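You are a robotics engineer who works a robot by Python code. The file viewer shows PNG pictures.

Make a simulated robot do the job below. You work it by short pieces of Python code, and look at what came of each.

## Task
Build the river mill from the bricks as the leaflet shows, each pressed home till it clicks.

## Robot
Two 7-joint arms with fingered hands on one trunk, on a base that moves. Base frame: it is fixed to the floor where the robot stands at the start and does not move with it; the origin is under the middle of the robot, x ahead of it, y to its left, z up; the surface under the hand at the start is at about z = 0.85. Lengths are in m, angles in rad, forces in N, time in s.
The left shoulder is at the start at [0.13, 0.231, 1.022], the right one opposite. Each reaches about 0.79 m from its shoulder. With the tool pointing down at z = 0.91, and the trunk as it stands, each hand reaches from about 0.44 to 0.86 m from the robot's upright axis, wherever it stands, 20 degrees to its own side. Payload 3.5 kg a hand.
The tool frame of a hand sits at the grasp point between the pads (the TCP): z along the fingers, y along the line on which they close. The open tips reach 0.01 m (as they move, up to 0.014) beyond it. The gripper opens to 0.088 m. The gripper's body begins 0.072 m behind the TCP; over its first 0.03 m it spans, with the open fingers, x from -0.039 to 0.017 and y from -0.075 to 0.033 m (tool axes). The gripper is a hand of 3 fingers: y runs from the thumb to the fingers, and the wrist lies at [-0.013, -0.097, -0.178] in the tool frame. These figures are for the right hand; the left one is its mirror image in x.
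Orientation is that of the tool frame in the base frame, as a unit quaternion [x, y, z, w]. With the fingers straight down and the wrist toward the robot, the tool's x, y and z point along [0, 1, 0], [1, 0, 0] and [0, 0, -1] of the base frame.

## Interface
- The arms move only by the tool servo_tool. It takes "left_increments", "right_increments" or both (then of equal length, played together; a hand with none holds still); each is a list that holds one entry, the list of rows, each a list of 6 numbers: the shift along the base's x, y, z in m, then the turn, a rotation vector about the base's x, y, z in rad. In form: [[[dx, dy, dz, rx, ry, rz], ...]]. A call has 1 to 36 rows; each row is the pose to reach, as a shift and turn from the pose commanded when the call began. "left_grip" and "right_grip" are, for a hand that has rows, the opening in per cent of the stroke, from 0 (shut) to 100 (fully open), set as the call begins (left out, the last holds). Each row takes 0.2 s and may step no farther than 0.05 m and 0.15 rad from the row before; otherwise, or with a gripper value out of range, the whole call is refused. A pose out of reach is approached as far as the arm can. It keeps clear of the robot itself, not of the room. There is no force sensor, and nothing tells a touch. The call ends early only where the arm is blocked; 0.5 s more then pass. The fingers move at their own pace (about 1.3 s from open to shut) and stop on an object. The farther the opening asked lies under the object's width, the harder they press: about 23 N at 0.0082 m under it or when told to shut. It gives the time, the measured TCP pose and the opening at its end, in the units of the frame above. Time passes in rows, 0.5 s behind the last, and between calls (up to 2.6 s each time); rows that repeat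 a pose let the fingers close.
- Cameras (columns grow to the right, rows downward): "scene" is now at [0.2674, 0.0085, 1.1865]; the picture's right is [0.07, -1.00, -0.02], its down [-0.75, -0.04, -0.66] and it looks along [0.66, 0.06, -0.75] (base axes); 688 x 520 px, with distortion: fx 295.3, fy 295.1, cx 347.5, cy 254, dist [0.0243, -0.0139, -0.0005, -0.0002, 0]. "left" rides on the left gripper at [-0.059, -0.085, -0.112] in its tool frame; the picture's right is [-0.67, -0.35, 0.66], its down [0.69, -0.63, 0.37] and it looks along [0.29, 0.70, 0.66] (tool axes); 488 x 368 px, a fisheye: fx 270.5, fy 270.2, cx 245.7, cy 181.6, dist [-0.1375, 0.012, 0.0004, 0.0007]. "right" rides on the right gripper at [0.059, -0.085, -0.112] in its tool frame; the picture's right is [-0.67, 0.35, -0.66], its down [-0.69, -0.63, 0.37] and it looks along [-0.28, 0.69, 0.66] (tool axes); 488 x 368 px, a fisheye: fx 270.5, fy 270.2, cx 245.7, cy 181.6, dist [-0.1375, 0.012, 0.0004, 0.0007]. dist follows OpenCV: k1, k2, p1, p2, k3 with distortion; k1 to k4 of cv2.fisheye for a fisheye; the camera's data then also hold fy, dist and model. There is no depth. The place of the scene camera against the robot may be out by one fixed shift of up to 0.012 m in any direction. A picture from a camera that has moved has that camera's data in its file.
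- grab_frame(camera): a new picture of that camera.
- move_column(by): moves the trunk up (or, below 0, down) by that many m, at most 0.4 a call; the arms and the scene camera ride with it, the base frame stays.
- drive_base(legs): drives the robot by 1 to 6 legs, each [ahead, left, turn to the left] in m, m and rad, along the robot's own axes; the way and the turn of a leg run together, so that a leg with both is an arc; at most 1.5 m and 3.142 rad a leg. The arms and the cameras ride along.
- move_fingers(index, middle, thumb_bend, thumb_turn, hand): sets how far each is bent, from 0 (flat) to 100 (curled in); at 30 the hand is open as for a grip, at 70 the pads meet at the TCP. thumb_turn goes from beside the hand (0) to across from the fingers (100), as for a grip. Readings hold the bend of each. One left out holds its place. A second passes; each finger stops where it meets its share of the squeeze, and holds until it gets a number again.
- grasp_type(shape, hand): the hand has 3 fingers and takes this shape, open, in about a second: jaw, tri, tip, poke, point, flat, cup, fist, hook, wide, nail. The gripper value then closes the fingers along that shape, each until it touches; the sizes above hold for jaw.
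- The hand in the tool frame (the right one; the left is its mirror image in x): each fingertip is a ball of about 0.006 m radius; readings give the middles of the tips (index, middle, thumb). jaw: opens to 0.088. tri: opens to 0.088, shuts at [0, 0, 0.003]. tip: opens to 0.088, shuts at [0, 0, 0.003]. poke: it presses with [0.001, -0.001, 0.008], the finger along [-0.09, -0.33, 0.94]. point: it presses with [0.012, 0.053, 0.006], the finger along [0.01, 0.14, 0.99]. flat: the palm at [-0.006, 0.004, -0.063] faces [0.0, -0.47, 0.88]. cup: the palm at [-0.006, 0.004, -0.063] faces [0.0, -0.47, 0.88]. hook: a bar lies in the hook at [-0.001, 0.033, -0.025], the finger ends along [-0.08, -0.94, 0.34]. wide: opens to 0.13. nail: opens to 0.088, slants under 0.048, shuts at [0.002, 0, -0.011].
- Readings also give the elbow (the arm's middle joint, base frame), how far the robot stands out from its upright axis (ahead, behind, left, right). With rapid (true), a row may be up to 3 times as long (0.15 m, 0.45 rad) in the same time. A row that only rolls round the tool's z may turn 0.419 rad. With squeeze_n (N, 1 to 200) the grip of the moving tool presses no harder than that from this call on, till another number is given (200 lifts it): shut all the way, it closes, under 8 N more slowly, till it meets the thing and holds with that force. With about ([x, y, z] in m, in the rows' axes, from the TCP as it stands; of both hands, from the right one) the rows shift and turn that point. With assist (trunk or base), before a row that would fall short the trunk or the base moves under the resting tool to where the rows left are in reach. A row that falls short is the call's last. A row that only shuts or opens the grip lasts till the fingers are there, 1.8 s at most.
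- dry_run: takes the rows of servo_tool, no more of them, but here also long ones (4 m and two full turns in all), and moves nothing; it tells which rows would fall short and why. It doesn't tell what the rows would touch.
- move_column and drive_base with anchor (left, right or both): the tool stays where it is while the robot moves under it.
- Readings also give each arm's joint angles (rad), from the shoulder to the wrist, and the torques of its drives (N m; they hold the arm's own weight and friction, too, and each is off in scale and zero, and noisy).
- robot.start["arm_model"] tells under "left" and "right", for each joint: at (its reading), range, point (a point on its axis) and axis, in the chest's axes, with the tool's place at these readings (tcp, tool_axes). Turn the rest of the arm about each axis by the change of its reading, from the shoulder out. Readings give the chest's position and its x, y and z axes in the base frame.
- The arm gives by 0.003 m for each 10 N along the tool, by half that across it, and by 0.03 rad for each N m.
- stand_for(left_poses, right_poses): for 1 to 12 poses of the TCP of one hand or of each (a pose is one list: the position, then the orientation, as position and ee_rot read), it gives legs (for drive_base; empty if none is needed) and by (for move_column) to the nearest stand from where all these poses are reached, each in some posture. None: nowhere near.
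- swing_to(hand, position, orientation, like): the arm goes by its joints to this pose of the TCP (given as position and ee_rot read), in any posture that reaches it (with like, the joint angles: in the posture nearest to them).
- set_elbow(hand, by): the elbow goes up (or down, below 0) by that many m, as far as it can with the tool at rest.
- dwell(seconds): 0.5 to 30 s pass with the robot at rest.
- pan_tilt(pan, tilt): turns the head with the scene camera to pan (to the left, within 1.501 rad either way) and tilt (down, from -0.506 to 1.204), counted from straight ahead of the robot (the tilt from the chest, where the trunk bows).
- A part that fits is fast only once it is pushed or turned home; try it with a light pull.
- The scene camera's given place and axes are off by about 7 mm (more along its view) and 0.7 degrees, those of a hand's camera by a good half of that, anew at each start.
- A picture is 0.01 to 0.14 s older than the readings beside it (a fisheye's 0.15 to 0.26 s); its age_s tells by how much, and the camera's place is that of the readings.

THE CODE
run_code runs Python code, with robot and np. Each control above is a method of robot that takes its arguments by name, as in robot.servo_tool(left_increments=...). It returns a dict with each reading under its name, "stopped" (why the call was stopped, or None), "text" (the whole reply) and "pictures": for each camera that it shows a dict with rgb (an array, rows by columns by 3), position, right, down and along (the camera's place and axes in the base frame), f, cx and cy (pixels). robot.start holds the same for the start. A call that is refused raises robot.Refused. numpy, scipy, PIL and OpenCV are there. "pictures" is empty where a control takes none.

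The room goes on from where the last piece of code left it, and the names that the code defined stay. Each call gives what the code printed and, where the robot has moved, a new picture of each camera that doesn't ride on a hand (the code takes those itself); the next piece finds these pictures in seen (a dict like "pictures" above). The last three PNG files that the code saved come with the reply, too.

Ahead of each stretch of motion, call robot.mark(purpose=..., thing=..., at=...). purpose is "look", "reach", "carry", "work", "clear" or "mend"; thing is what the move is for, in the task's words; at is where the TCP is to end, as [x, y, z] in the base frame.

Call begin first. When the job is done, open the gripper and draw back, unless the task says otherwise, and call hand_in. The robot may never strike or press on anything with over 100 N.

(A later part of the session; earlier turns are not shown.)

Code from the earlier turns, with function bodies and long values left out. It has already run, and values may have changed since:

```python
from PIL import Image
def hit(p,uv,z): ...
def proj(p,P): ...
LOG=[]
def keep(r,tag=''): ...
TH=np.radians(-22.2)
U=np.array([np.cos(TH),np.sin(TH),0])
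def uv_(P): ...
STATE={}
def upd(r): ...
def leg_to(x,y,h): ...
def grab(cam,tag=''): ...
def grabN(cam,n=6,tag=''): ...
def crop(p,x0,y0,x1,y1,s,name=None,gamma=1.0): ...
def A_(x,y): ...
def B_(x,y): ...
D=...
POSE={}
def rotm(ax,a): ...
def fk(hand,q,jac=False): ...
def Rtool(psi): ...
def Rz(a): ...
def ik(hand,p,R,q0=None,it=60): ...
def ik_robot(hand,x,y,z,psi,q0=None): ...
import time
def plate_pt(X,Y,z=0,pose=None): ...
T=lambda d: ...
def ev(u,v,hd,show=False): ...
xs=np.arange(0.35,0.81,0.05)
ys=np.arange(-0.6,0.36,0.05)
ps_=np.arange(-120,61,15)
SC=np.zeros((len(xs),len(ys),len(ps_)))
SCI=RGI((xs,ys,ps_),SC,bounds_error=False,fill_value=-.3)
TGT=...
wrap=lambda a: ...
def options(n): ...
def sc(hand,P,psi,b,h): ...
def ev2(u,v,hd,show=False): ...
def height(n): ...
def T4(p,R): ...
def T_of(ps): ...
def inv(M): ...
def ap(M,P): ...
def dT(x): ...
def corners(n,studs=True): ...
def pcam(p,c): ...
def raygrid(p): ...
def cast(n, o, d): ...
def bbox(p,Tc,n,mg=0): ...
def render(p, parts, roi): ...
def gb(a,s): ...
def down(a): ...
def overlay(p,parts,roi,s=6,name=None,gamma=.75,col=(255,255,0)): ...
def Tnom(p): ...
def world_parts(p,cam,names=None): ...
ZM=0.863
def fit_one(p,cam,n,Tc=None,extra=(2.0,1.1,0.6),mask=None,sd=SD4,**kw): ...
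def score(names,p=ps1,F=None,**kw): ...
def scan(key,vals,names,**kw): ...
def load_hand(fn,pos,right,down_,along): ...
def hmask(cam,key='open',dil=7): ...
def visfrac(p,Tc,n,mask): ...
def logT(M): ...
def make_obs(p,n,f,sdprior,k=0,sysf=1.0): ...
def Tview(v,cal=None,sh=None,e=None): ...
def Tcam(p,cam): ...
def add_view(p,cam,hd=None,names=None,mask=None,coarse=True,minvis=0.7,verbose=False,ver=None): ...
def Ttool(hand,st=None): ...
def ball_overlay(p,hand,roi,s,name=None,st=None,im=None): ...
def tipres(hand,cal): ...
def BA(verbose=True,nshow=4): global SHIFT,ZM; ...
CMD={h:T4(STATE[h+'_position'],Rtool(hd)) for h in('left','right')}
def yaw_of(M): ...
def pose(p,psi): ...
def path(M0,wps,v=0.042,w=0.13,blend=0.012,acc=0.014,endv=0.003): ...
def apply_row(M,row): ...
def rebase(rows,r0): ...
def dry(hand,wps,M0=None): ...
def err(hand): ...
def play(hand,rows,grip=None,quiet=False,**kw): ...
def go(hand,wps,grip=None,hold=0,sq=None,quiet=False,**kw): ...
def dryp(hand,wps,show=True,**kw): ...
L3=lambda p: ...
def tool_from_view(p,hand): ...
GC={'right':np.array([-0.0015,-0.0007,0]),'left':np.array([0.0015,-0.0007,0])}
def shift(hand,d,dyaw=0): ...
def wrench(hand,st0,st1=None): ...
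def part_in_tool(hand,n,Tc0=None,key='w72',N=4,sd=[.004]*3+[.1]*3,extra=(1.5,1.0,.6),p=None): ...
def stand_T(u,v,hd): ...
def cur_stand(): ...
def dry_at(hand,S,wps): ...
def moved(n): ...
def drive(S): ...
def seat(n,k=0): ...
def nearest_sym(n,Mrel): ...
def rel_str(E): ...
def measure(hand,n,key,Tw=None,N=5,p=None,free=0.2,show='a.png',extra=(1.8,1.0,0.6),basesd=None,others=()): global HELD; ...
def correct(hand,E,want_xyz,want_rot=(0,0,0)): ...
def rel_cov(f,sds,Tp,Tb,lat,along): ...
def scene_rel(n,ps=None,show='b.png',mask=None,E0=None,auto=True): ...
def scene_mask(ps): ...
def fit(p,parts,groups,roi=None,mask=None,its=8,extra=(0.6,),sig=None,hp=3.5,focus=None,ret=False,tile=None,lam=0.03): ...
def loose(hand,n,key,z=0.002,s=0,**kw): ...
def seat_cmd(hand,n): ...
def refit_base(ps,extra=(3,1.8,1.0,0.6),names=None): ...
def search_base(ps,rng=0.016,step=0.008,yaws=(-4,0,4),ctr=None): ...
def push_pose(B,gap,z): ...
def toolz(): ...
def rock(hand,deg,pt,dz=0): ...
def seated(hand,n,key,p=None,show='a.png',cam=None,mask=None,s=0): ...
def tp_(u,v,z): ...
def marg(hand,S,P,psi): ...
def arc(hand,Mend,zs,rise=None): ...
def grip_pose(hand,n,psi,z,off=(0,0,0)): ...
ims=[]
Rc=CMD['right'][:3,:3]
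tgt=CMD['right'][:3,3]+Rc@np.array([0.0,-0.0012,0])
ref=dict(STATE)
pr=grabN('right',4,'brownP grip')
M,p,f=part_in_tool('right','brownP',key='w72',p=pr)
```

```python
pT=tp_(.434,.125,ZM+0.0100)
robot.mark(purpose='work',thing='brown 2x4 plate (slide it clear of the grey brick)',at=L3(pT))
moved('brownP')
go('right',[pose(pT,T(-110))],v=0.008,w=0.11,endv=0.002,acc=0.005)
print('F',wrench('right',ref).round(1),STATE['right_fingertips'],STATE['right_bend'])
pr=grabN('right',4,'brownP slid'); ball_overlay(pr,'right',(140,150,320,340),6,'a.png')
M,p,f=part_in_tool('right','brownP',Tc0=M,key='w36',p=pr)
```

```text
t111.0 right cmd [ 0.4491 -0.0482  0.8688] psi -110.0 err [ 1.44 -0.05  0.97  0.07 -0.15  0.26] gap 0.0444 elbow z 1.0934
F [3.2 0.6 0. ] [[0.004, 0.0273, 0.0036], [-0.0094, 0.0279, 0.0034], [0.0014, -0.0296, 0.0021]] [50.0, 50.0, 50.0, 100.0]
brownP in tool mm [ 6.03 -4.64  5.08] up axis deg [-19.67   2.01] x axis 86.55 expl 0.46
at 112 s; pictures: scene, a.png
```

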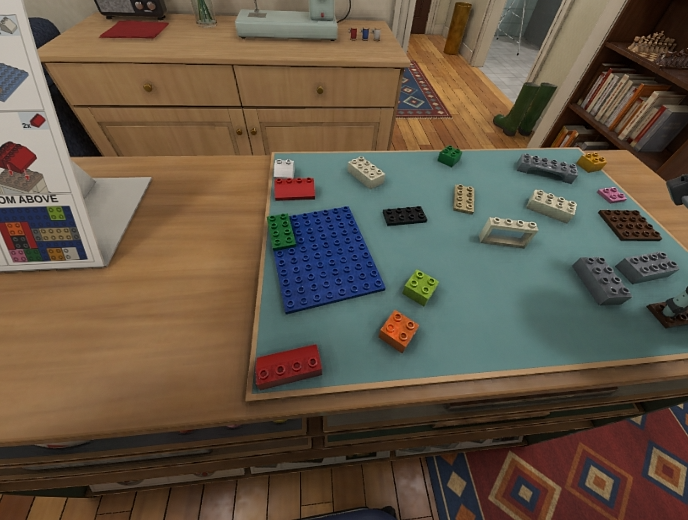

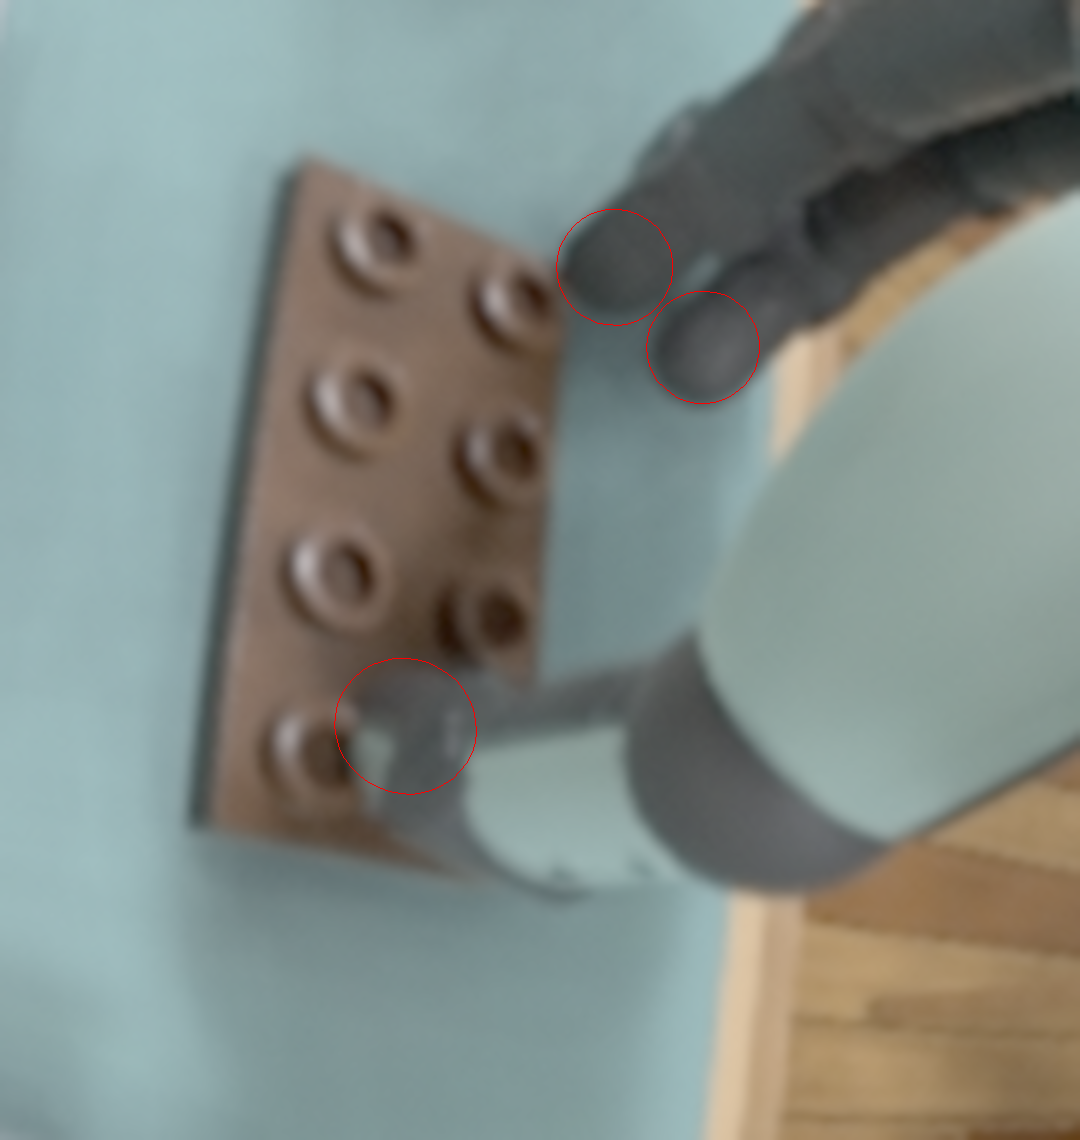

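```python
Tt=tool_from_view(pr,'right'); best=[]
for du in (0,-0.006,-0.012):
    for dyaw in (0,-8):
        P=POSE['brownP']+np.r_[du*U[:2],0,np.radians(dyaw)]
        try:
            M_,_,f=part_in_tool('right','brownP',Tc0=inv(Tt)@T_of(P),key='w36',p=pr,sd=[.005,.005,.002,.005,.005,.15],extra=(3,1.8,1.0,.6)); best.append((f['expl'],M_,f))
        except Exception as e: print(e)
best.sort(key=lambda b:-b[0]); M=best[0][1]; W=Tt@M; print(uv_(W[:3,3]),np.degrees(np.arctan2(W[1,0],W[0,0])-TH))
overlay(pr,best[0][2]['parts'],(140,150,320,340),6,'a.png',gamma=.55)
Mg,_,_=part_in_tool('right','greyB',key='w36',p=pr); Wg=Tt@Mg; print(uv_(Wg[:3,3]),np.degrees(np.arctan2(Wg[1,0],Wg[0,0])-TH), uv_(POSE['greyB'][:3]))
```

```text
brownP in tool mm [16.43  0.83 11.84] up axis deg [-0.03 -0.09] x axis 66.21 expl 0.80
brownP in tool mm [23.8  -0.34  8.35] up axis deg [-0.36 -0.54] x axis 64.94 expl 0.60
brownP in tool mm [15.64  4.65 11.26] up axis deg [ 0.21 -0.64] x axis 65.9 expl 0.94
brownP in tool mm [15.88  3.89 10.24] up axis deg [ 0.52 -0.42] x axis 66.48 expl 0.94
brownP in tool mm [15.37  4.92 11.51] up axis deg [ 0.42 -0.96] x axis 65.85 expl 0.93
brownP in tool mm [15.65  4.69 11.28] up axis deg [ 0.16 -0.7 ] x axis 65.8 expl 0.94
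[[0.4488 0.1167 0.8579]] -85.57337147965922
greyB in tool mm [ 74.64 -27.84  10.75] up axis deg [-4.33 -3.54] x axis 62.92 expl 0.90
[[0.5153 0.1274 0.8585]] -82.59568510842453 [[0.5133 0.1287 0.8588]]
at 112 s; pictures: a.png
```

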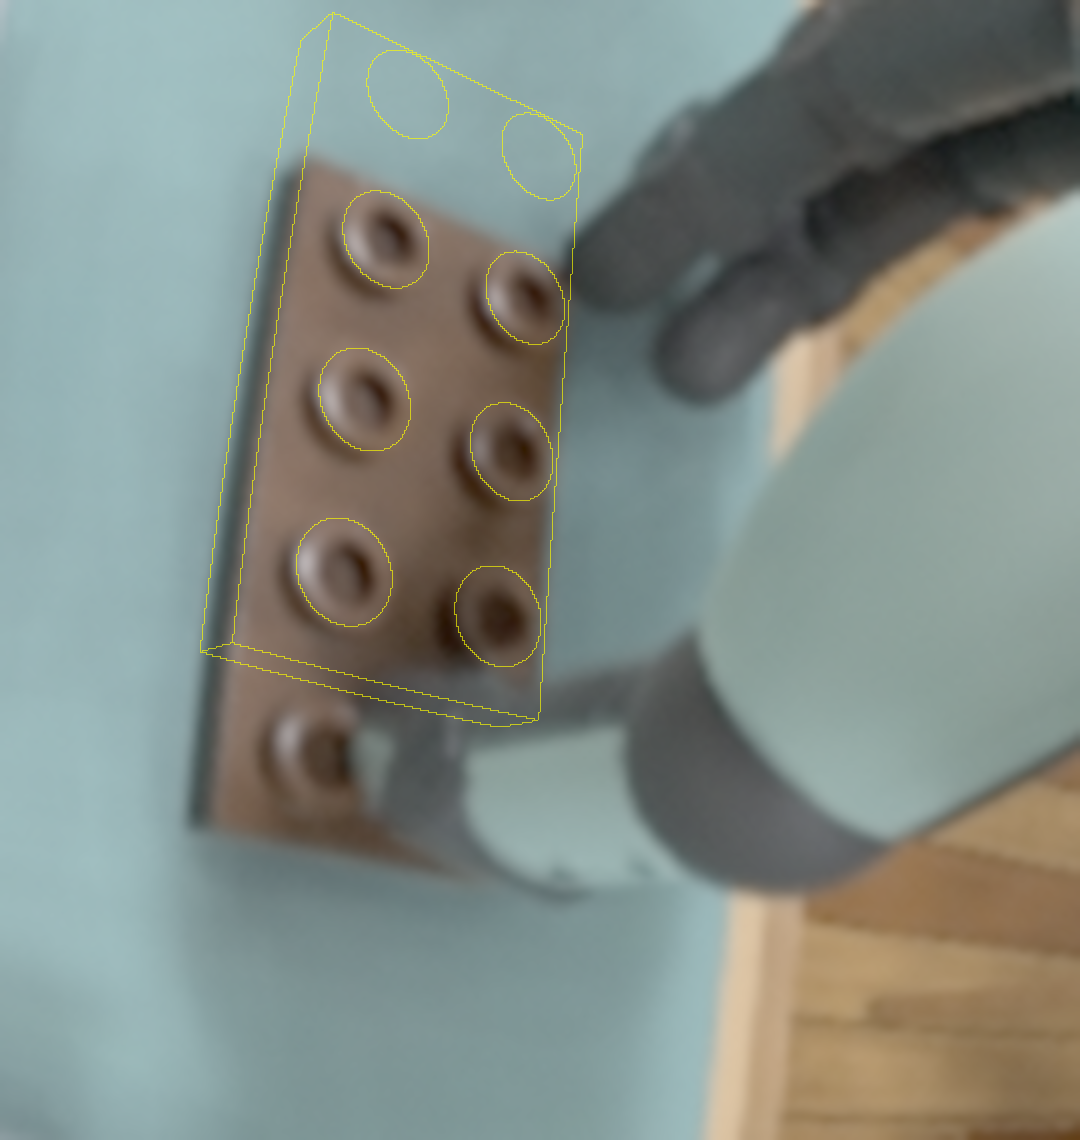

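```python
M2=M@T4([-0.016*np.sign(M[1,0]),0,0],np.eye(3))
M,_,f=part_in_tool('right','brownP',Tc0=M2,key='w36',p=pr,sd=[.003,.003,.002,.005,.005,.1]); W=Tt@M; print(uv_(W[:3,3]),np.degrees(np.arctan2(W[1,0],W[0,0])-TH))
POSE['brownP']=np.array([W[0,3],W[1,3],ZM,np.arctan2(W[1,0],W[0,0])])
t0=time.time(); print(marg('right',cur_stand(),POSE['brownP'][:3],T(4.5)),time.time()-t0)
print([ (k,type(globals()[k]).__name__) for k in ('SC','SCI','xs','ys','ps_')], np.shape(SC), xs, ys, np.degrees(ps_) if np.max(np.abs(ps_))<7 else ps_)
```

```text
brownP in tool mm [ 8.61 -9.47 12.15] up axis deg [ 0.6  -0.92] x axis 65.78 expl 0.96
[[0.4469 0.1323 0.857 ]] -85.45378028907538
-0.29595439333542484 0.053575754165649414
[('SC', 'ndarray'), ('SCI', 'RegularGridInterpolator'), ('xs', 'ndarray'), ('ys', 'ndarray'), ('ps_', 'ndarray')] (10, 20, 13) [0.35 0.4  0.45 0.5  0.55 0.6  0.65 0.7  0.75 0.8 ] [-0.6  -0.55 -0.5  -0.45 -0.4  -0.35 -0.3  -0.25 -0.2  -0.15 -0.1  -0.05  0.    0.05  0.1   0.15  0.2   0.25  0.3   0.35] [-120 -105  -90  -75  -60  -45  -30  -15    0   15   30   45   60]
at 112 s; pictures: none, as the robot has not moved
```

```python
for k,psd in enumerate(ps_):
    if psd in (-120,-105,-90,-30,-15,0,15,30):
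        print('psi',psd); 
        for i,x in enumerate(xs[:9]): print('%.2f'%x,' '.join('%3d'%int(np.clip(SC[i,j,k]*100,-9,99)) for j in range(len(ys))))
print('    ',' '.join('%3d'%round(y*100) for y in ys))
```

```text
psi -120
0.35  30  29  26  17  13   9   8  11  18  28  40  40  40  40  40  32   2  -9  -9  -9
0.40  22  17  14  22  31  28  27  30  36  40  40  40  40  40  39  22  -9  -9  -9  -9
0.45  26  25  28  37  40  40  40  40  40  40  40  40  40  40  27  -9  -9  -9  -9  -9
0.50  39  38  40  40  40  40  40  40  40  40  40  40  40  28  -3  -9  -9  -9  -9  -9
0.55  35  40  40  40  40  40  40  40  40  40  40  36  24  -9  -9  -9  -9  -9  -9  -9
0.60  12  26  34  40  40  40  40  40  40  35  27  14  -9  -9  -9  -9  -9  -9  -9  -9
0.65  -9  -5   5  17  22  25  25  23  18   7  -4  -9  -9  -9  -9  -9  -9  -9  -9  -9
0.70  -9  -9  -9  -9  -9  -8  -8  -9  -9  -9  -9  -9  -9  -9  -9  -9  -9  -9  -9  -9
0.75  -9  -9  -9  -9  -9  -9  -9  -9  -9  -9  -9  -9  -9  -9  -9  -9  -9  -9  -9  -9
psi -105
0.35  32  32  20  10   3  -2  -1   3  11  21  35  40  40  40  40  30   2  -9  -9  -9
0.40  27  23  18  15  21  18  18  22  28  38  40  40  40  40  40  25  -9  -9  -9  -9
0.45  26  22  21  26  38  38  38  40  40  40  40  40  40  40  32   7  -9  -9  -9  -9
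0.50  34  31  32  38  40  40  40  40  40  40  40  40  40  34  14  -9  -9  -9  -9  -9
0.55  40  40  40  40  40  40  40  40  40  40  40  40  32  14  -9  -9  -9  -9  -9  -9
0.60  27  37  40  40  40  40  40  40  40  40  36  25   6  -9  -9  -9  -9  -9  -9  -9
0.65  -3  13  24  31  34  36  36  34  30  23  11  -4  -9  -9  -9  -9  -9  -9  -9  -9
0.70  -9  -9  -7  -1   3   8   7   1  -2  -9  -9  -9  -9  -9  -9  -9  -9  -9  -9  -9
0.75  -9  -9  -9  -9  -9  -9  -9  -9  -9  -9  -9  -9  -9  -9  -9  -9  -9  -9  -9  -9
psi -90
0.35  24  25  12   2  -9  -9  -9  -9   3  14  27  40  40  40  40  31   6  -9  -9  -9
0.40  34  29  24  18  11   8   9  12  19  29  40  40  40  40  40  28  -9  -9  -9  -9
0.45  32  26  21  20  27  28  28  31  37  40  40  40  40  40  38  19  -9  -9  -9  -9
0.50  35  29  27  29  36  40  40  40  40  40  40  40  40  40  25  -3  -9  -9  -9  -9
0.55  40  38  37  39  40  40  40  40  40  40  40  40  40  26  -7  -9  -9  -9  -9  -9
0.60  37  40  40  40  40  40  40  40  40  40  40  35  22  -1  -9  -9  -9  -9  -9  -9
0.65  15  27  35  40  40  40  40  40  40  34  26  11  -7  -9  -9  -9  -9  -9  -9  -9
0.70  -9  -4   8  18  23  25  25  22  17   5  -6  -9  -9  -9  -9  -9  -9  -9  -9  -9
0.75  -9  -9  -9  -9  -9  -7  -7  -9  -9  -9  -9  -9  -9  -9  -9  -9  -9  -9  -9  -9
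psi -30
0.35   0  -9  -9  -9  -9  -9  -9  -9  -9  -9  -9   7  23  40  40  40  31  13  -9  -9
0.40  16  14  15   7  -9  -9  -9  -9  -9  -9   4  18  33  40  40  40  34  14  -9  -9
0.45  24  31  33  21  10   3  -5  -6   1   8  18  31  40  40  40  40  34  10  -9  -9
0.50  25  40  40  37  27  21  17  16  19  26  35  40  40  40  40  40  31  -9  -9  -9
0.55  23  40  40  40  40  40  36  36  39  40  40  40  40  40  40  36  16  -9  -9  -9
0.60  17  36  40  40  40  40  40  40  40  40  40  40  40  40  37  21  -8  -9  -9  -9
0.65   5  27  40  40  40  40  40  40  40  40  40  40  40  35  20  -4  -9  -9  -9  -9
0.70  -9  11  31  40  40  40  40  40  40  40  40  38  29  14  -7  -9  -9  -9  -9  -9
0.75  -9  -9   6  24  31  35  37  37  36  32  26  16  -1  -9  -9  -9  -9  -9  -9  -9
psi -15
0.35  -9  -9  -9  -9  -9  -9  -9  -9  -9  -9  -9  -6  14  31  40  40  38  22   1  -9
0.40  -9  -6  12  12  -4  -9  -9  -9  -9  -9  -9   9  24  40  40  40  40  24  -2  -9
0.45  -9   3  25  25  13   4  -6  -9  -8   2  11  23  36  40  40  40  40  24  -9  -9
0.50  -9   5  26  40  30  21  16  14  15  20  28  38  40  40  40  40  40  19  -9  -9
0.55  -9   3  24  40  40  40  35  33  34  39  40  40  40  40  40  40  29  -6  -9  -9
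0.60  -9  -3  19  36  40  40  40  40  40  40  40  40  40  40  40  32  10  -9  -9  -9
0.65  -9  -9  10  28  40  40  40  40  40  40  40  40  40  40  31  12  -9  -9  -9  -9
0.70  -9  -9  -7  16  32  40  40  40  40  40  40  40  36  25   5  -9  -9  -9  -9  -9
0.75  -9  -9  -9  -9  14  30  39  40  39  37  32  25  13  -5  -9  -9  -9  -9  -9  -9
psi 0
0.35  -9  -9  -9  -9  -9  -9  -9  -9  -9  -9  -9  -9   5  22  40  40  40  31  13  -9
0.40  -9  -9  -9  -5   5  -9  -9  -9  -9  -9  -9   2  16  32  40  40  40  34  14  -9
0.45  -9  -9  -9   4  19   8   0  -9  -9  -3   6  16  29  40  40  40  40  34  11  -9
0.50  -9  -9  -9   6  27  25  18  14  14  17  23  32  40  40  40  40  40  32  -1  -9
0.55  -9  -9  -9   3  23  40  37  34  33  36  40  40  40  40  40  40  38  18  -9  -9
0.60  -9  -9  -9  -4  17  34  40  40  40  40  40  40  40  40  40  39  23  -5  -9  -9
0.65  -9  -9  -9  -9   8  25  40  40  40  40  40  40  40  40  37  23  -2  -9  -9  -9
0.70  -9  -9  -9  -9  -8  12  27  40  40  40  40  40  40  32  18  -5  -9  -9  -9  -9
0.75  -9  -9  -9  -9  -9  -9   9  22  32  38  35  29  20   0  -9  -9  -9  -9  -9  -9
psi 15
0.35  -9  -9  -9  -9  -9  -9  -9  -9  -9  -9  -9  -9  -3  15  33  40  40  39  22   1
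0.40  -9  -9  -9  -9  -9   1  -9  -9  -9  -9  -9  -6  10  25  40  40  40  40  24  -4
0.45  -9  -9  -9  -9  -9   9   6   0  -6  -3   4  13  24  38  40  40  40  40  24  -9
0.50  -9  -9  -9  -9  -9   7  24  18  16  17  22  30  40  40  40  40  40  39  19  -9
0.55  -9  -9  -9  -9  -9   2  22  38  36  37  40  40  40  40  40  40  40  27  -7  -9
0.60  -9  -9  -9  -9  -9  -8  14  30  40  40  40  40  40  40  40  40  30   6  -9  -9
0.65  -9  -9  -9  -9  -9  -9   2  19  33  40  40  40  40  40  40  29   7  -9  -9  -9
0.70  -9  -9  -9  -9  -9  -9  -9   3  17  28  36  40  40  34  22  -6  -9  -9  -9  -9
0.75  -9  -9  -9  -9  -9  -9  -9  -9  -7   5  13  16  15   5  -9  -9  -9  -9  -9  -9
psi 30
0.35  -9  -9  -9  -9  -9  -9  -9  -9  -9  -9  -9  -9  -9  10  27  40  40  40  30  11
0.40  -9  -9  -9  -9  -9  -9  -9  -9  -9  -9  -9  -8   8  22  37  40  40  40  33  11
0.45  -9  -9  -9  -9  -9  -9  -9   7   3   3   6  13  23  36  40  40  40  40  33   7
0.50  -9  -9  -9  -9  -9  -9  -9   9  22  21  24  31  40  40  40  40  40  40  26  -9
0.55  -9  -9  -9  -9  -9  -9  -9   0  19  35  40  40  40  40  40  40  40  32   7  -9
0.60  -9  -9  -9  -9  -9  -9  -9  -9   7  23  35  40  40  40  40  40  33  13  -9  -9
0.65  -9  -9  -9  -9  -9  -9  -9  -9  -9   7  19  28  33  36  35  28  12  -9  -9  -9
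0.70  -9  -9  -9  -9  -9  -9  -9  -9  -9  -9  -3   5  10  10   5  -9  -9  -9  -9  -9
0.75  -9  -9  -9  -9  -9  -9  -9  -9  -9  -9  -9  -9  -9  -9  -9  -9  -9  -9  -9  -9
     -60 -55 -50 -45 -40 -35 -30 -25 -20 -15 -10  -5   0   5  10  15  20  25  30  35
at 112 s; pictures: none, as the robot has not moved
```

```python
def mg2(hand,P,psi,su,sv,hd):
    """vectorised over stands; P table coords, psi table deg"""
    s=1 if hand=='right' else -1; h=np.radians(hd); du=P[0]-su; dv=P[1]-sv
    x=np.cos(h)*du+np.sin(h)*dv; y=s*(-np.sin(h)*du+np.cos(h)*dv); d=s*((psi-hd+180)%360-180)
    ok=(x>=.35)&(x<=.8)&(y>=-.6)&(y<=.35)&(d>=-120)&(d<=60)
    m=np.where(ok,SCI(np.stack([np.clip(x,.35,.8),np.clip(y,-.6,.35),np.clip(d,-120,60)],-1)),-1)
    return np.where(d<-45,np.minimum(m,4*(0.055-y-np.maximum(0,x-.55)*.6-np.maximum(0,-d-80)*.002)),m)
su,sv,hh=np.meshgrid(np.arange(-.16,.101,.02),np.arange(0.1,.75,.02),np.arange(-30,31,5.),indexing='ij')
def tuv(n): return uv_(POSE[n][:3])[0,:2],np.degrees(POSE[n][3]-TH)
def seat_uv(n): return uv_(plate_pt(*TGT[n][:2]))[0,:2]
YB=np.degrees(POSE['base'][3]-TH)
def jobm(n,hand,close_local,P=None,yaw=None):
    """close_local: 0 closing along the part's x, 90 along its y"""
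    P0,y0=tuv(n); P=P0 if P is None else P; yaw=y0 if yaw is None else yaw; sym=D[n][1]==D[n][2] and D[n][0]!='slope'; best=np.full(su.shape,-9.)
    for k in (0,180)+((90,270) if sym else ()):
        a=mg2(hand,P,yaw+close_local+k,su,sv,hh)
        for k2 in ((k,) if D[n][0]=='slope' else (0,180)):
            b=mg2(hand,seat_uv(n),YB+TGT[n][3]+close_local+k2,su,sv,hh); best=np.maximum(best,np.minimum(a,b))
    return best
JM={}
for n,cl in [('brownP',90),('greyA',0),('greyB',0),('pink',0),('yellow',90),('white',0),('arch',90),('tan',90),('creamB',0),('creamB',90),('creamA',0),('creamA',90),('window',0),('window',90),('brown44',0),('redF',0),('redN',0),('black',90),('orange',0),('orange',90),('round',0),('green22',0),('green22',90),('lime',0),('lime',90)]:
    for hand in ('right','left'):
        JM[n,cl,hand]=jobm(n,hand,cl); m=JM[n,cl,hand]; i=np.unravel_index(m.argmax(),m.shape)
        print(n,cl,hand,'best %.2f'%m.max(),'at',su[i].round(2),sv[i].round(2),hh[i],'count',(m>.08).sum())
```

```text
brownP 90 right best 0.08 at -0.12 0.48 20.0 count 1
brownP 90 left best 0.40 at -0.08 0.24 -5.0 count 1390
greyA 0 right best 0.38 at -0.1 0.52 15.0 count 963
greyA 0 left best 0.40 at -0.08 0.32 -5.0 count 2240
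greyB 0 right best 0.40 at 0.04 0.7 -15.0 count 1858
greyB 0 left best 0.33 at -0.04 0.2 -20.0 count 218
pink 0 right best 0.40 at 0.08 0.52 -5.0 count 861
pink 0 left best 0.37 at 0.08 0.22 -5.0 count 351
yellow 90 right best 0.22 at 0.1 0.62 0.0 count 18
yellow 90 left best 0.31 at 0.1 0.1 -10.0 count 91
white 0 right best 0.32 at 0.1 0.58 25.0 count 130
white 0 left best 0.39 at 0.1 0.5 -5.0 count 512
arch 90 right best 0.40 at 0.02 0.48 20.0 count 455
arch 90 left best 0.34 at 0.1 0.18 0.0 count 269
tan 90 right best 0.40 at 0.06 0.62 5.0 count 243
tan 90 left best 0.40 at 0.06 0.1 10.0 count 659
creamB 0 right best 0.40 at 0.1 0.52 -10.0 count 176
creamB 0 left best 0.40 at -0.02 0.26 -20.0 count 732
creamB 90 right best 0.40 at -0.04 0.66 10.0 count 721
creamB 90 left best 0.40 at 0.06 0.3 -10.0 count 716
creamA 0 right best 0.40 at 0.1 0.28 20.0 count 564
creamA 0 left best 0.40 at -0.02 0.26 -20.0 count 1824
creamA 90 right best 0.40 at -0.0 0.54 30.0 count 964
creamA 90 left best 0.09 at 0.1 0.18 5.0 count 6
window 0 right best 0.40 at -0.0 0.58 10.0 count 1585
window 0 left best 0.40 at -0.06 0.28 -20.0 count 1062
window 90 right best 0.39 at -0.0 0.7 5.0 count 659
window 90 left best 0.40 at -0.0 0.32 -10.0 count 1619
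brown44 0 right best 0.40 at 0.06 0.46 -5.0 count 1510
brown44 0 left best 0.40 at -0.04 0.26 -20.0 count 1086
redF 0 right best 0.40 at 0.08 0.56 30.0 count 509
redF 0 left best 0.40 at 0.1 0.48 -5.0 count 901
redN 0 right best 0.40 at -0.0 0.5 30.0 count 711
redN 0 left best 0.36 at 0.02 0.6 -15.0 count 941
black 90 right best 0.40 at -0.08 0.48 25.0 count 2644
black 90 left best 0.40 at -0.12 0.42 -25.0 count 3275
orange 0 right best 0.40 at -0.06 0.46 10.0 count 2138
orange 0 left best 0.40 at -0.16 0.44 -20.0 count 3098
orange 90 right best 0.33 at 0.1 0.74 -15.0 count 581
orange 90 left best 0.40 at 0.1 0.12 20.0 count 893
round 0 right best 0.40 at -0.0 0.5 -25.0 count 2145
round 0 left best 0.40 at -0.16 0.24 -25.0 count 1070
green22 0 right best 0.40 at 0.1 0.24 30.0 count 891
green22 0 left best 0.30 at 0.02 0.1 -5.0 count 217
green22 90 right best 0.40 at 0.02 0.36 30.0 count 875
green22 90 left best 0.36 at 0.08 0.14 0.0 count 340
lime 0 right best 0.40 at -0.14 0.42 20.0 count 3651
lime 0 left best 0.40 at -0.14 0.4 -5.0 count 4105
lime 90 right best 0.40 at -0.16 0.74 10.0 count 1530
lime 90 left best 0.40 at -0.02 0.26 10.0 count 1888
at 112 s; pictures: none, as the robot has not moved
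```

```python
order=['brownP','greyA','greyB','pink','yellow','white','arch','tan','creamB','creamA','window','brown44','redF','redN','black','orange','round','green22','lime']
BM={n:np.max([v for k,v in JM.items() if k[0]==n],0) for n in order}
for i in range(len(order)):
    m=np.full(su.shape,9.); out=None
    for j in range(i,len(order)):
        m=np.minimum(m,BM[order[j]])
        if m.max()<0.1: break
        ix=np.unravel_index(m.argmax(),m.shape); out=(order[j],round(m.max(),2),su[ix].round(2),sv[ix].round(2),hh[ix])
    print(order[i],'->',out)
def at_stand(u,v,h):
    ix=np.unravel_index((abs(su-u)*100+abs(sv-v)*100+abs(hh-h)).argmin(),su.shape)
    for n in order: print(' ',n,[(k[1],k[2][0],round(float(JM[k][ix]),2)) for k in JM if k[0]==n and JM[k][ix]>0])
for S_ in [(.06,.22,-5),(.04,.58,0)]:
    print(S_); at_stand(*S_)
```

```text
brownP -> ('pink', np.float64(0.24), np.float64(0.08), np.float64(0.42), np.float64(-5.0))
greyA -> ('pink', np.float64(0.34), np.float64(0.04), np.float64(0.48), np.float64(-5.0))
greyB -> ('redF', np.float64(0.13), np.float64(0.04), np.float64(0.18), np.float64(-10.0))
pink -> ('redF', np.float64(0.2), np.float64(0.1), np.float64(0.16), np.float64(0.0))
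yellow -> ('black', np.float64(0.15), np.float64(0.1), np.float64(0.1), np.float64(5.0))
white -> ('black', np.float64(0.15), np.float64(0.1), np.float64(0.1), np.float64(5.0))
arch -> ('orange', np.float64(0.15), np.float64(0.06), np.float64(0.68), np.float64(0.0))
tan -> ('round', np.float64(0.11), np.float64(-0.04), np.float64(0.32), np.float64(-10.0))
creamB -> ('lime', np.float64(0.13), np.float64(0.06), np.float64(0.58), np.float64(-10.0))
creamA -> ('lime', np.float64(0.22), np.float64(0.06), np.float64(0.56), np.float64(-5.0))
window -> ('lime', np.float64(0.25), np.float64(0.06), np.float64(0.56), np.float64(-5.0))
brown44 -> ('lime', np.float64(0.25), np.float64(0.06), np.float64(0.56), np.float64(-5.0))
redF -> ('lime', np.float64(0.25), np.float64(0.06), np.float64(0.56), np.float64(-5.0))
redN -> ('lime', np.float64(0.25), np.float64(0.06), np.float64(0.56), np.float64(-5.0))
black -> ('lime', np.float64(0.29), np.float64(0.02), np.float64(0.56), np.float64(5.0))
orange -> ('lime', np.float64(0.29), np.float64(0.02), np.float64(0.56), np.float64(5.0))
round -> ('lime', np.float64(0.29), np.float64(0.02), np.float64(0.56), np.float64(5.0))
green22 -> ('lime', np.float64(0.4), np.float64(0.06), np.float64(0.5), np.float64(10.0))
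lime -> ('lime', np.float64(0.4), np.float64(-0.16), np.float64(0.74), np.float64(10.0))
(0.06, 0.22, -5)
  brownP [(90, 'l', 0.28)]
  greyA [(0, 'l', 0.2)]
  greyB []
  pink [(0, 'l', 0.35)]
  yellow []
  white [(0, 'l', 0.25)]
  arch [(90, 'l', 0.27)]
  tan [(90, 'l', 0.39)]
  creamB [(0, 'l', 0.25), (90, 'l', 0.35)]
  creamA [(0, 'l', 0.36)]
  window [(0, 'l', 0.38), (90, 'l', 0.24)]
  brown44 [(0, 'l', 0.37)]
  redF [(0, 'l', 0.39)]
  redN []
  black [(90, 'l', 0.36)]
  orange []
  round [(0, 'l', 0.02)]
  green22 [(0, 'l', 0.02), (90, 'l', 0.32)]
  lime []
(0.04, 0.58, 0)
  brownP []
  greyA [(0, 'r', 0.15)]
  greyB [(0, 'r', 0.25)]
  pink [(0, 'r', 0.37)]
  yellow [(90, 'r', 0.01)]
  white []
  arch [(90, 'r', 0.26)]
  tan [(90, 'r', 0.26)]
  creamB [(90, 'r', 0.18)]
  creamA [(90, 'r', 0.18)]
  window [(0, 'r', 0.4), (90, 'r', 0.04), (90, 'l', 0.1)]
  brown44 [(0, 'r', 0.38)]
  redF []
  redN [(0, 'r', 0.06)]
  black [(90, 'r', 0.4), (90, 'l', 0.38)]
  orange [(0, 'r', 0.19), (0, 'l', 0.33), (90, 'r', 0.18)]
  round [(0, 'r', 0.28)]
  green22 [(0, 'r', 0.28), (90, 'r', 0.29)]
  lime [(0, 'r', 0.25), (0, 'l', 0.4), (90, 'r', 0.25)]
at 112 s; pictures: none, as the robot has not moved
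```

```python
for (u_,v_) in [(.437,.132),(.437,.15),(.44,.11)]:
    for psd in (4.5,-5,-12,-20):
        Mp=pose(tp_(u_,v_,ZM-0.006),T(psd)); Mh=pose(tp_(u_,v_,ZM+0.04),T(psd))
        r=dry('right',[shift('right',[0,0,.03]),Mh,Mp]); print(u_,v_,psd,r['text'][:420].replace('\n',' | '))
```

```text
0.437 0.132 4.5 right hand would fall short: row 2, 3 (row 2: joint 2 at its end (1 is at the shoulder); short by 0.001 m and 0.279 rad; another posture of the arm reaches the last pose; with assist the robot looks for a place from which the rows are in reach) | right fingertips at the last pose, as now bent (base frame): [[0.484, -0.046, 0.85], [0.478, -0.059, 0.85], [0.426, -0.033, 0.85]]
0.437 0.132 -5 every row is in reach | right fingertips at the last pose, as now bent (base frame): [[0.482, -0.051, 0.85], [0.475, -0.063, 0.85], [0.428, -0.029, 0.85]]
0.437 0.132 -12 every row is in reach | right fingertips at the last pose, as now bent (base frame): [[0.481, -0.054, 0.85], [0.473, -0.066, 0.85], [0.429, -0.026, 0.85]]
0.437 0.132 -20 every row is in reach | right fingertips at the last pose, as now bent (base frame): [[0.479, -0.058, 0.85], [0.469, -0.068, 0.85], [0.432, -0.022, 0.85]]
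0.437 0.15 4.5 right hand would fall short: row 2, 3 (row 2: joint 2, 7 at its end (1 is at the shoulder); short by 0.002 m and 0.122 rad; another posture of the arm reaches the last pose; with assist the robot looks for a place from which the rows are in reach) | right fingertips at the last pose, as now bent (base frame): [[0.49, -0.03, 0.85], [0.485, -0.043, 0.85], [0.433, -0.017, 0.85]]
0.437 0.15 -5 every row is in reach | right fingertips at the last pose, as now bent (base frame): [[0.489, -0.034, 0.85], [0.482, -0.046, 0.85], [0.434, -0.012, 0.85]]
0.437 0.15 -12 every row is in reach | right fingertips at the last pose, as now bent (base frame): [[0.488, -0.038, 0.85], [0.479, -0.049, 0.85], [0.436, -0.009, 0.85]]
0.437 0.15 -20 every row is in reach | right fingertips at the last pose, as now bent (base frame): [[0.486, -0.041, 0.85], [0.476, -0.051, 0.85], [0.439, -0.006, 0.85]]
0.44 0.11 4.5 right hand would fall short: row 2, 3 (row 2: joint 2, 7 at its end (1 is at the shoulder); short by 0.002 m and 0.227 rad; another posture of the arm reaches the last pose; with assist the robot looks for a place from which the rows are in reach) | right fingertips at the last pose, as now bent (base frame): [[0.478, -0.068, 0.85], [0.473, -0.081, 0.85], [0.42, -0.055, 0.85]]
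0.44 0.11 -5 right hand would fall short: row 2 (row 2: joint 2, 7 at its end (1 is at the shoulder); short by 0.002 m and 0.052 rad; another posture of the arm reaches the last pose; with assist the robot looks for a place from which the rows are in reach) | right fingertips at the last pose, as now bent (base frame): [[0.477, -0.073, 0.85], [0.47, -0.085, 0.85], [0.422, -0.05, 0.85]]
0.44 0.11 -12 every row is in reach | right fingertips at the last pose, as now bent (base frame): [[0.476, -0.076, 0.85], [0.467, -0.087, 0.85], [0.424, -0.047, 0.85]]
0.44 0.11 -20 every row is in reach | right fingertips at the last pose, as now bent (base frame): [[0.474, -0.08, 0.85], [0.464, -0.089, 0.85], [0.427, -0.044, 0.85]]
at 112 s; pictures: scene
```

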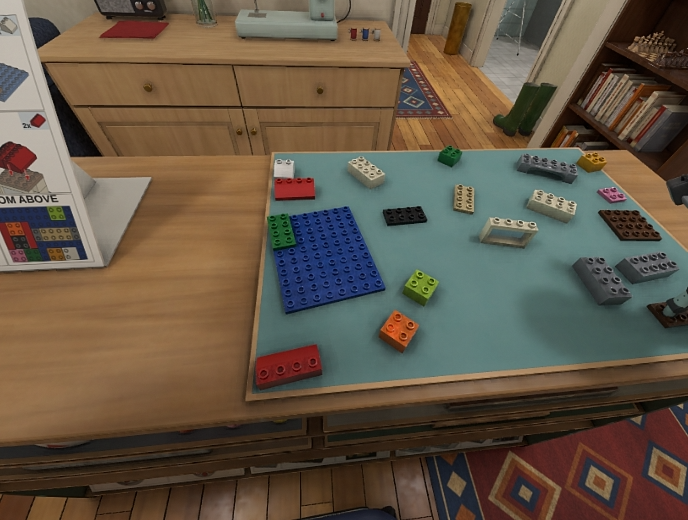

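```python
for (u_,v_) in [(.437,.165),(.437,.175),(.442,.172)]:
    for psd in (9,4.5,0):
        Mp=pose(tp_(u_,v_,ZM-0.006),T(psd)); Mh=pose(tp_(u_,v_,ZM+0.035),T(psd))
        r=dry('right',[shift('right',[0,0,.03]),Mh,Mp]); print(u_,v_,psd,r['text'].split('\n')[0][:200])
print(uv_(ap(T_of(POSE['greyA']),corners('greyA',False)[:4]))); print(uv_(ap(T_of(POSE['greyB']),corners('greyB',False)[:4])))
```

```text
0.437 0.165 9 right hand would fall short: row 2, 3 (row 2: joint 2, 7 at its end (1 is at the shoulder); short by 0.002 m and 0.157 rad; another posture of the arm reaches the last pose; with assist the robot look
0.437 0.165 4.5 right hand would fall short: row 2 (row 2: joint 2, 7 at its end (1 is at the shoulder); short by 0.001 m and 0.07 rad; another posture of the arm reaches the last pose; with assist the robot looks fo
0.437 0.165 0 every row is in reach
0.437 0.175 9 right hand would fall short: row 2, 3 (row 2: joint 2, 4 at its end (1 is at the shoulder); short by 0.025 m and 0.995 rad; another posture of the arm reaches the last pose; with assist the robot look
0.437 0.175 4.5 right hand would fall short: row 2 (row 2: joint 2, 4 at its end (1 is at the shoulder); short by 0.024 m and 0.908 rad; another posture of the arm reaches the last pose; with assist the robot looks f
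0.437 0.175 0 right hand would fall short: row 2 (row 2: joint 2, 4 at its end (1 is at the shoulder); short by 0.024 m and 0.873 rad; another posture of the arm reaches the last pose; with assist the robot looks f
0.442 0.172 9 right hand would fall short: row 2, 3 (row 2: joint 2, 7 at its end (1 is at the shoulder); short by 0.002 m and 0.122 rad; another posture of the arm reaches the last pose; with assist the robot look
0.442 0.172 4.5 every row is in reach
0.442 0.172 0 every row is in reach
[[0.4657 0.1958 0.8588]
 [0.5297 0.1935 0.8588]
 [0.5308 0.2255 0.8588]
 [0.4669 0.2278 0.8588]]
[[0.4933 0.1584 0.8588]
 [0.5015 0.0949 0.8588]
 [0.5332 0.099  0.8588]
 [0.5251 0.1625 0.8588]]
at 112 s; pictures: scene
```

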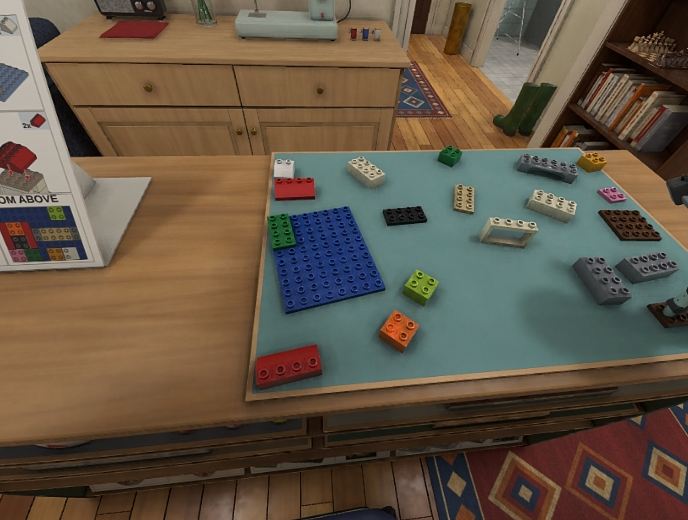

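```python
d=tp_(.4415,.171,0)-tp_(.4469,.1323,0)
robot.mark(purpose='work',thing='brown 2x4 plate (slide it clear of the grey brick)',at=L3(CMD['right'][:3,3]+d))
go('right',[shift('right',d+[0,0,-0.0005])],v=0.012,endv=0.001,acc=0.006)
pr=grabN('right',4,'brownP slid'); Tt=tool_from_view(pr,'right')
M,_,f=part_in_tool('right','brownP',Tc0=M,key='w36',p=pr,sd=[.003,.003,.002,.005,.005,.15],extra=(2.5,1.5,1,.6)); W=Tt@M; print(uv_(W[:3,3]),np.degrees(np.arctan2(W[1,0],W[0,0])-TH))
overlay(pr,f['parts'],(120,130,320,340),5,'a.png',gamma=.55)
```

```text
t113.5 right cmd [ 0.4587 -0.0104  0.8683] psi -110.0 err [-0.08  0.98 -0.33 -0.04 -0.11  0.36] gap 0.0459 elbow z 1.0994
brownP in tool mm [ 10.94 -10.83  11.28] up axis deg [ 0.34 -1.03] x axis 65.98 expl 0.91
[[0.4433 0.1708 0.8573]] -85.77406133062065
at 114 s; pictures: scene, a.png
```

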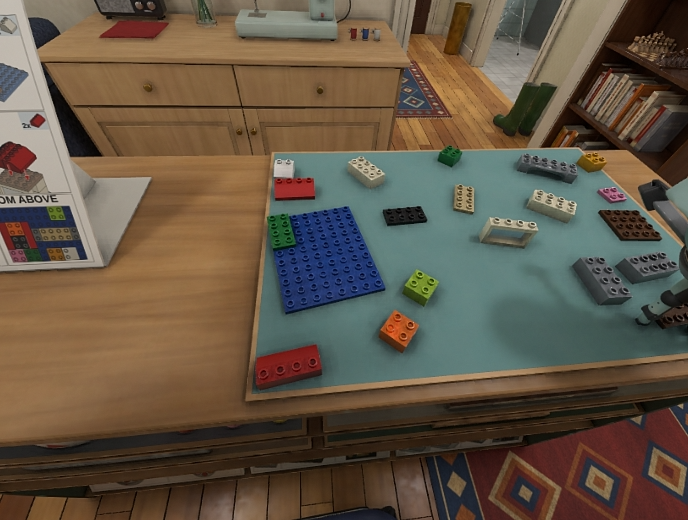

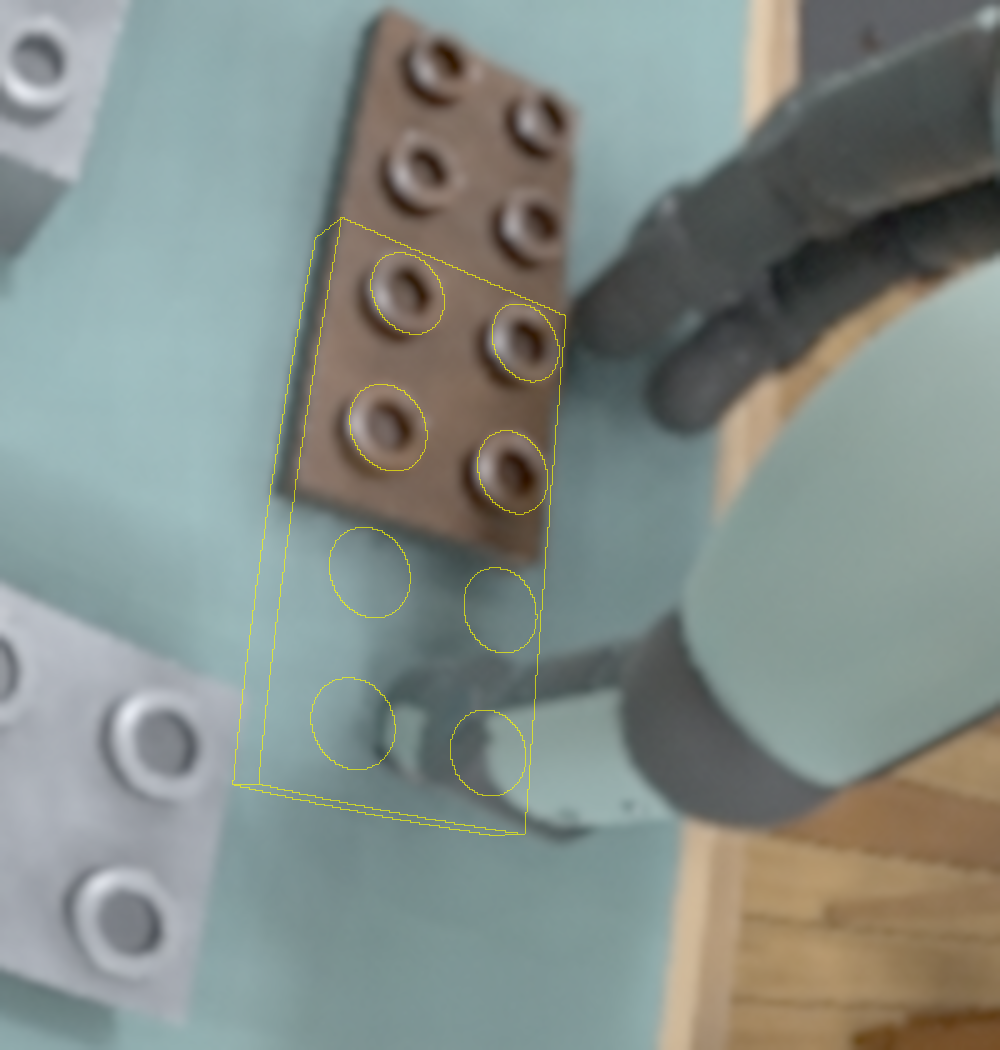

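```python
M2=M@T4([0.032*np.sign(M[1,0]),0,0],np.eye(3))
M,_,f=part_in_tool('right','brownP',Tc0=M2,key='w36',p=pr,sd=[.003,.003,.002,.005,.005,.1]); W=Tt@M; print(uv_(W[:3,3]),np.degrees(np.arctan2(W[1,0],W[0,0])-TH))
POSE['brownP']=np.array([W[0,3],W[1,3],ZM,np.arctan2(W[1,0],W[0,0])])
Wc=CMD['right']@M; print('cmd frame',uv_(Wc[:3,3]))
psi=np.arctan2(Wc[1,0],Wc[0,0]); pc=Wc[:3,3].copy(); pc[2]=ZM
pg=pc-Rtool(psi)@GC['right']
def tilt_td(M,deg): return M@dT(np.r_[0,0,0,-np.radians(deg),0,0])
robot.mark(purpose='mend',thing='brown 2x4 plate',at=L3(pg+[0,0,0.008]))
go('right',[shift('right',[0,0,0.013]),tilt_td(pose(pg+[0,0,0.024],psi),.7),tilt_td(pose(pg+[0,0,0.0105],psi),.7)],grip=82,sq=200,v=0.014,endv=0.001,blend=0.004)
pr=grabN('right',4,'brownP low'); ref=dict(STATE)
Tt=tool_from_view(pr,'right'); M,_,f=part_in_tool('right','brownP',key='w72',p=pr)
im=overlay(pr,f['parts'],(140,150,320,340),6,None,gamma=.55); ball_overlay(pr,'right',(140,150,320,340),6,'a.png',im=im); print(STATE['right_fingertips'])
```

```text
brownP in tool mm [23.94 18.64 11.19] up axis deg [ 0.08 -0.85] x axis 65.8 expl 0.95
[[0.4456 0.1386 0.8575]] -85.59754670918257
cmd frame [[0.4447 0.138  0.8571]]
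t115.2 right cmd [ 0.4651 -0.0414  0.8693] psi -85.8 err [-0.21  0.3   0.07  0.02  0.12  0.28] gap 0.0745 elbow z 1.0965
brownP in tool mm [-0.66  0.78 14.11] up axis deg [-0.54 -0.22] x axis 90.08 expl 0.94
[[0.0049, 0.0423, 0.0034], [-0.0092, 0.0417, 0.0025], [-0.0004, -0.0432, 0.0028]]
at 115 s; pictures: scene, a.png
```

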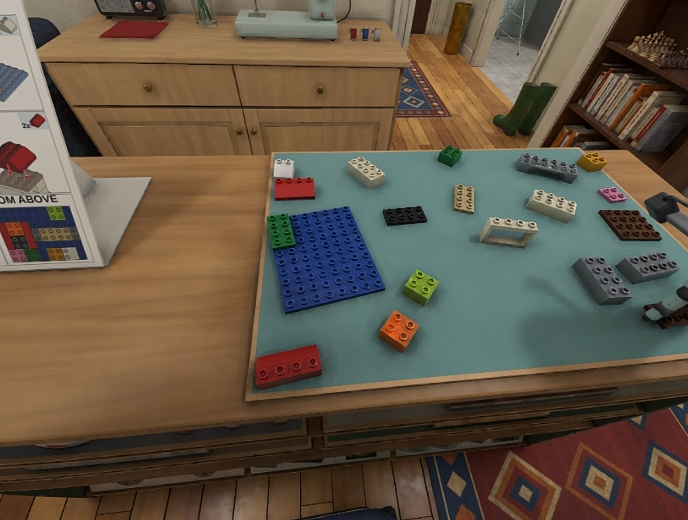

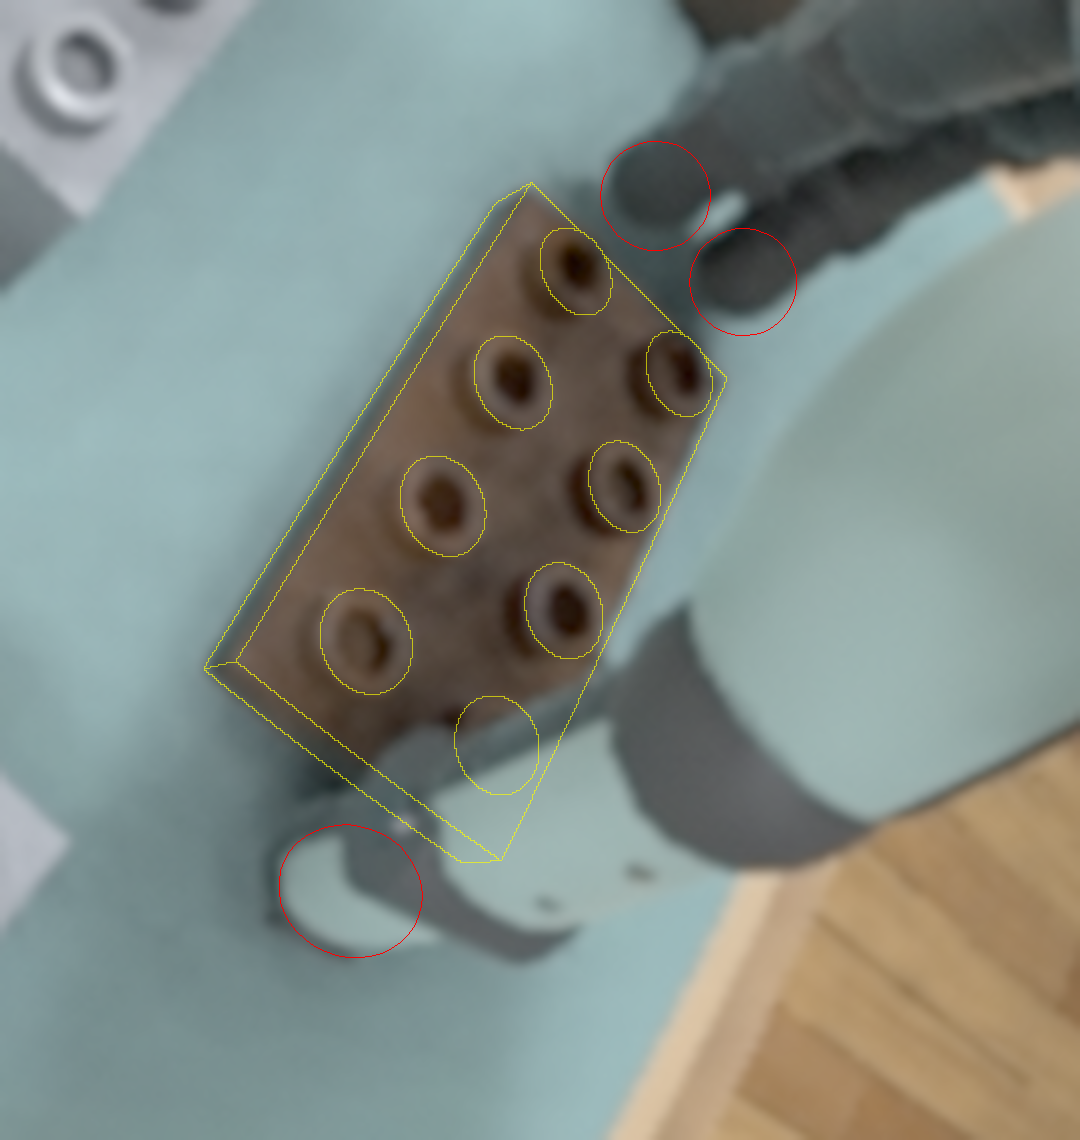

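```python
go('right',[shift('right',[0,0,-0.005])],v=0.003,endv=0.0005,hold=0)
print('F',wrench('right',ref).round(1),STATE['right_fingertips'])
pr=grabN('right',4,'brownP touch'); M,_,f=part_in_tool('right','brownP',key='w72',p=pr)
im=overlay(pr,f['parts'],(140,150,320,340),6,None,gamma=.55); ball_overlay(pr,'right',(140,150,320,340),6,'a.png',im=im)
```

```text
t116.2 right cmd [ 0.4651 -0.0414  0.8643] psi -85.8 err [ 0.19  0.8   3.87  0.44 -0.18  0.17] gap 0.0714 elbow z 1.0965
F [-0.8 -0.3 13.9] [[0.0052, 0.036, 0.004], [-0.0099, 0.0393, 0.0023], [-0.0002, -0.0376, 0.004]]
brownP in tool mm [-1.35  2.13 11.6 ] up axis deg [-0.3  -0.51] x axis 89.85 expl 0.94
at 116 s; pictures: scene, a.png
```

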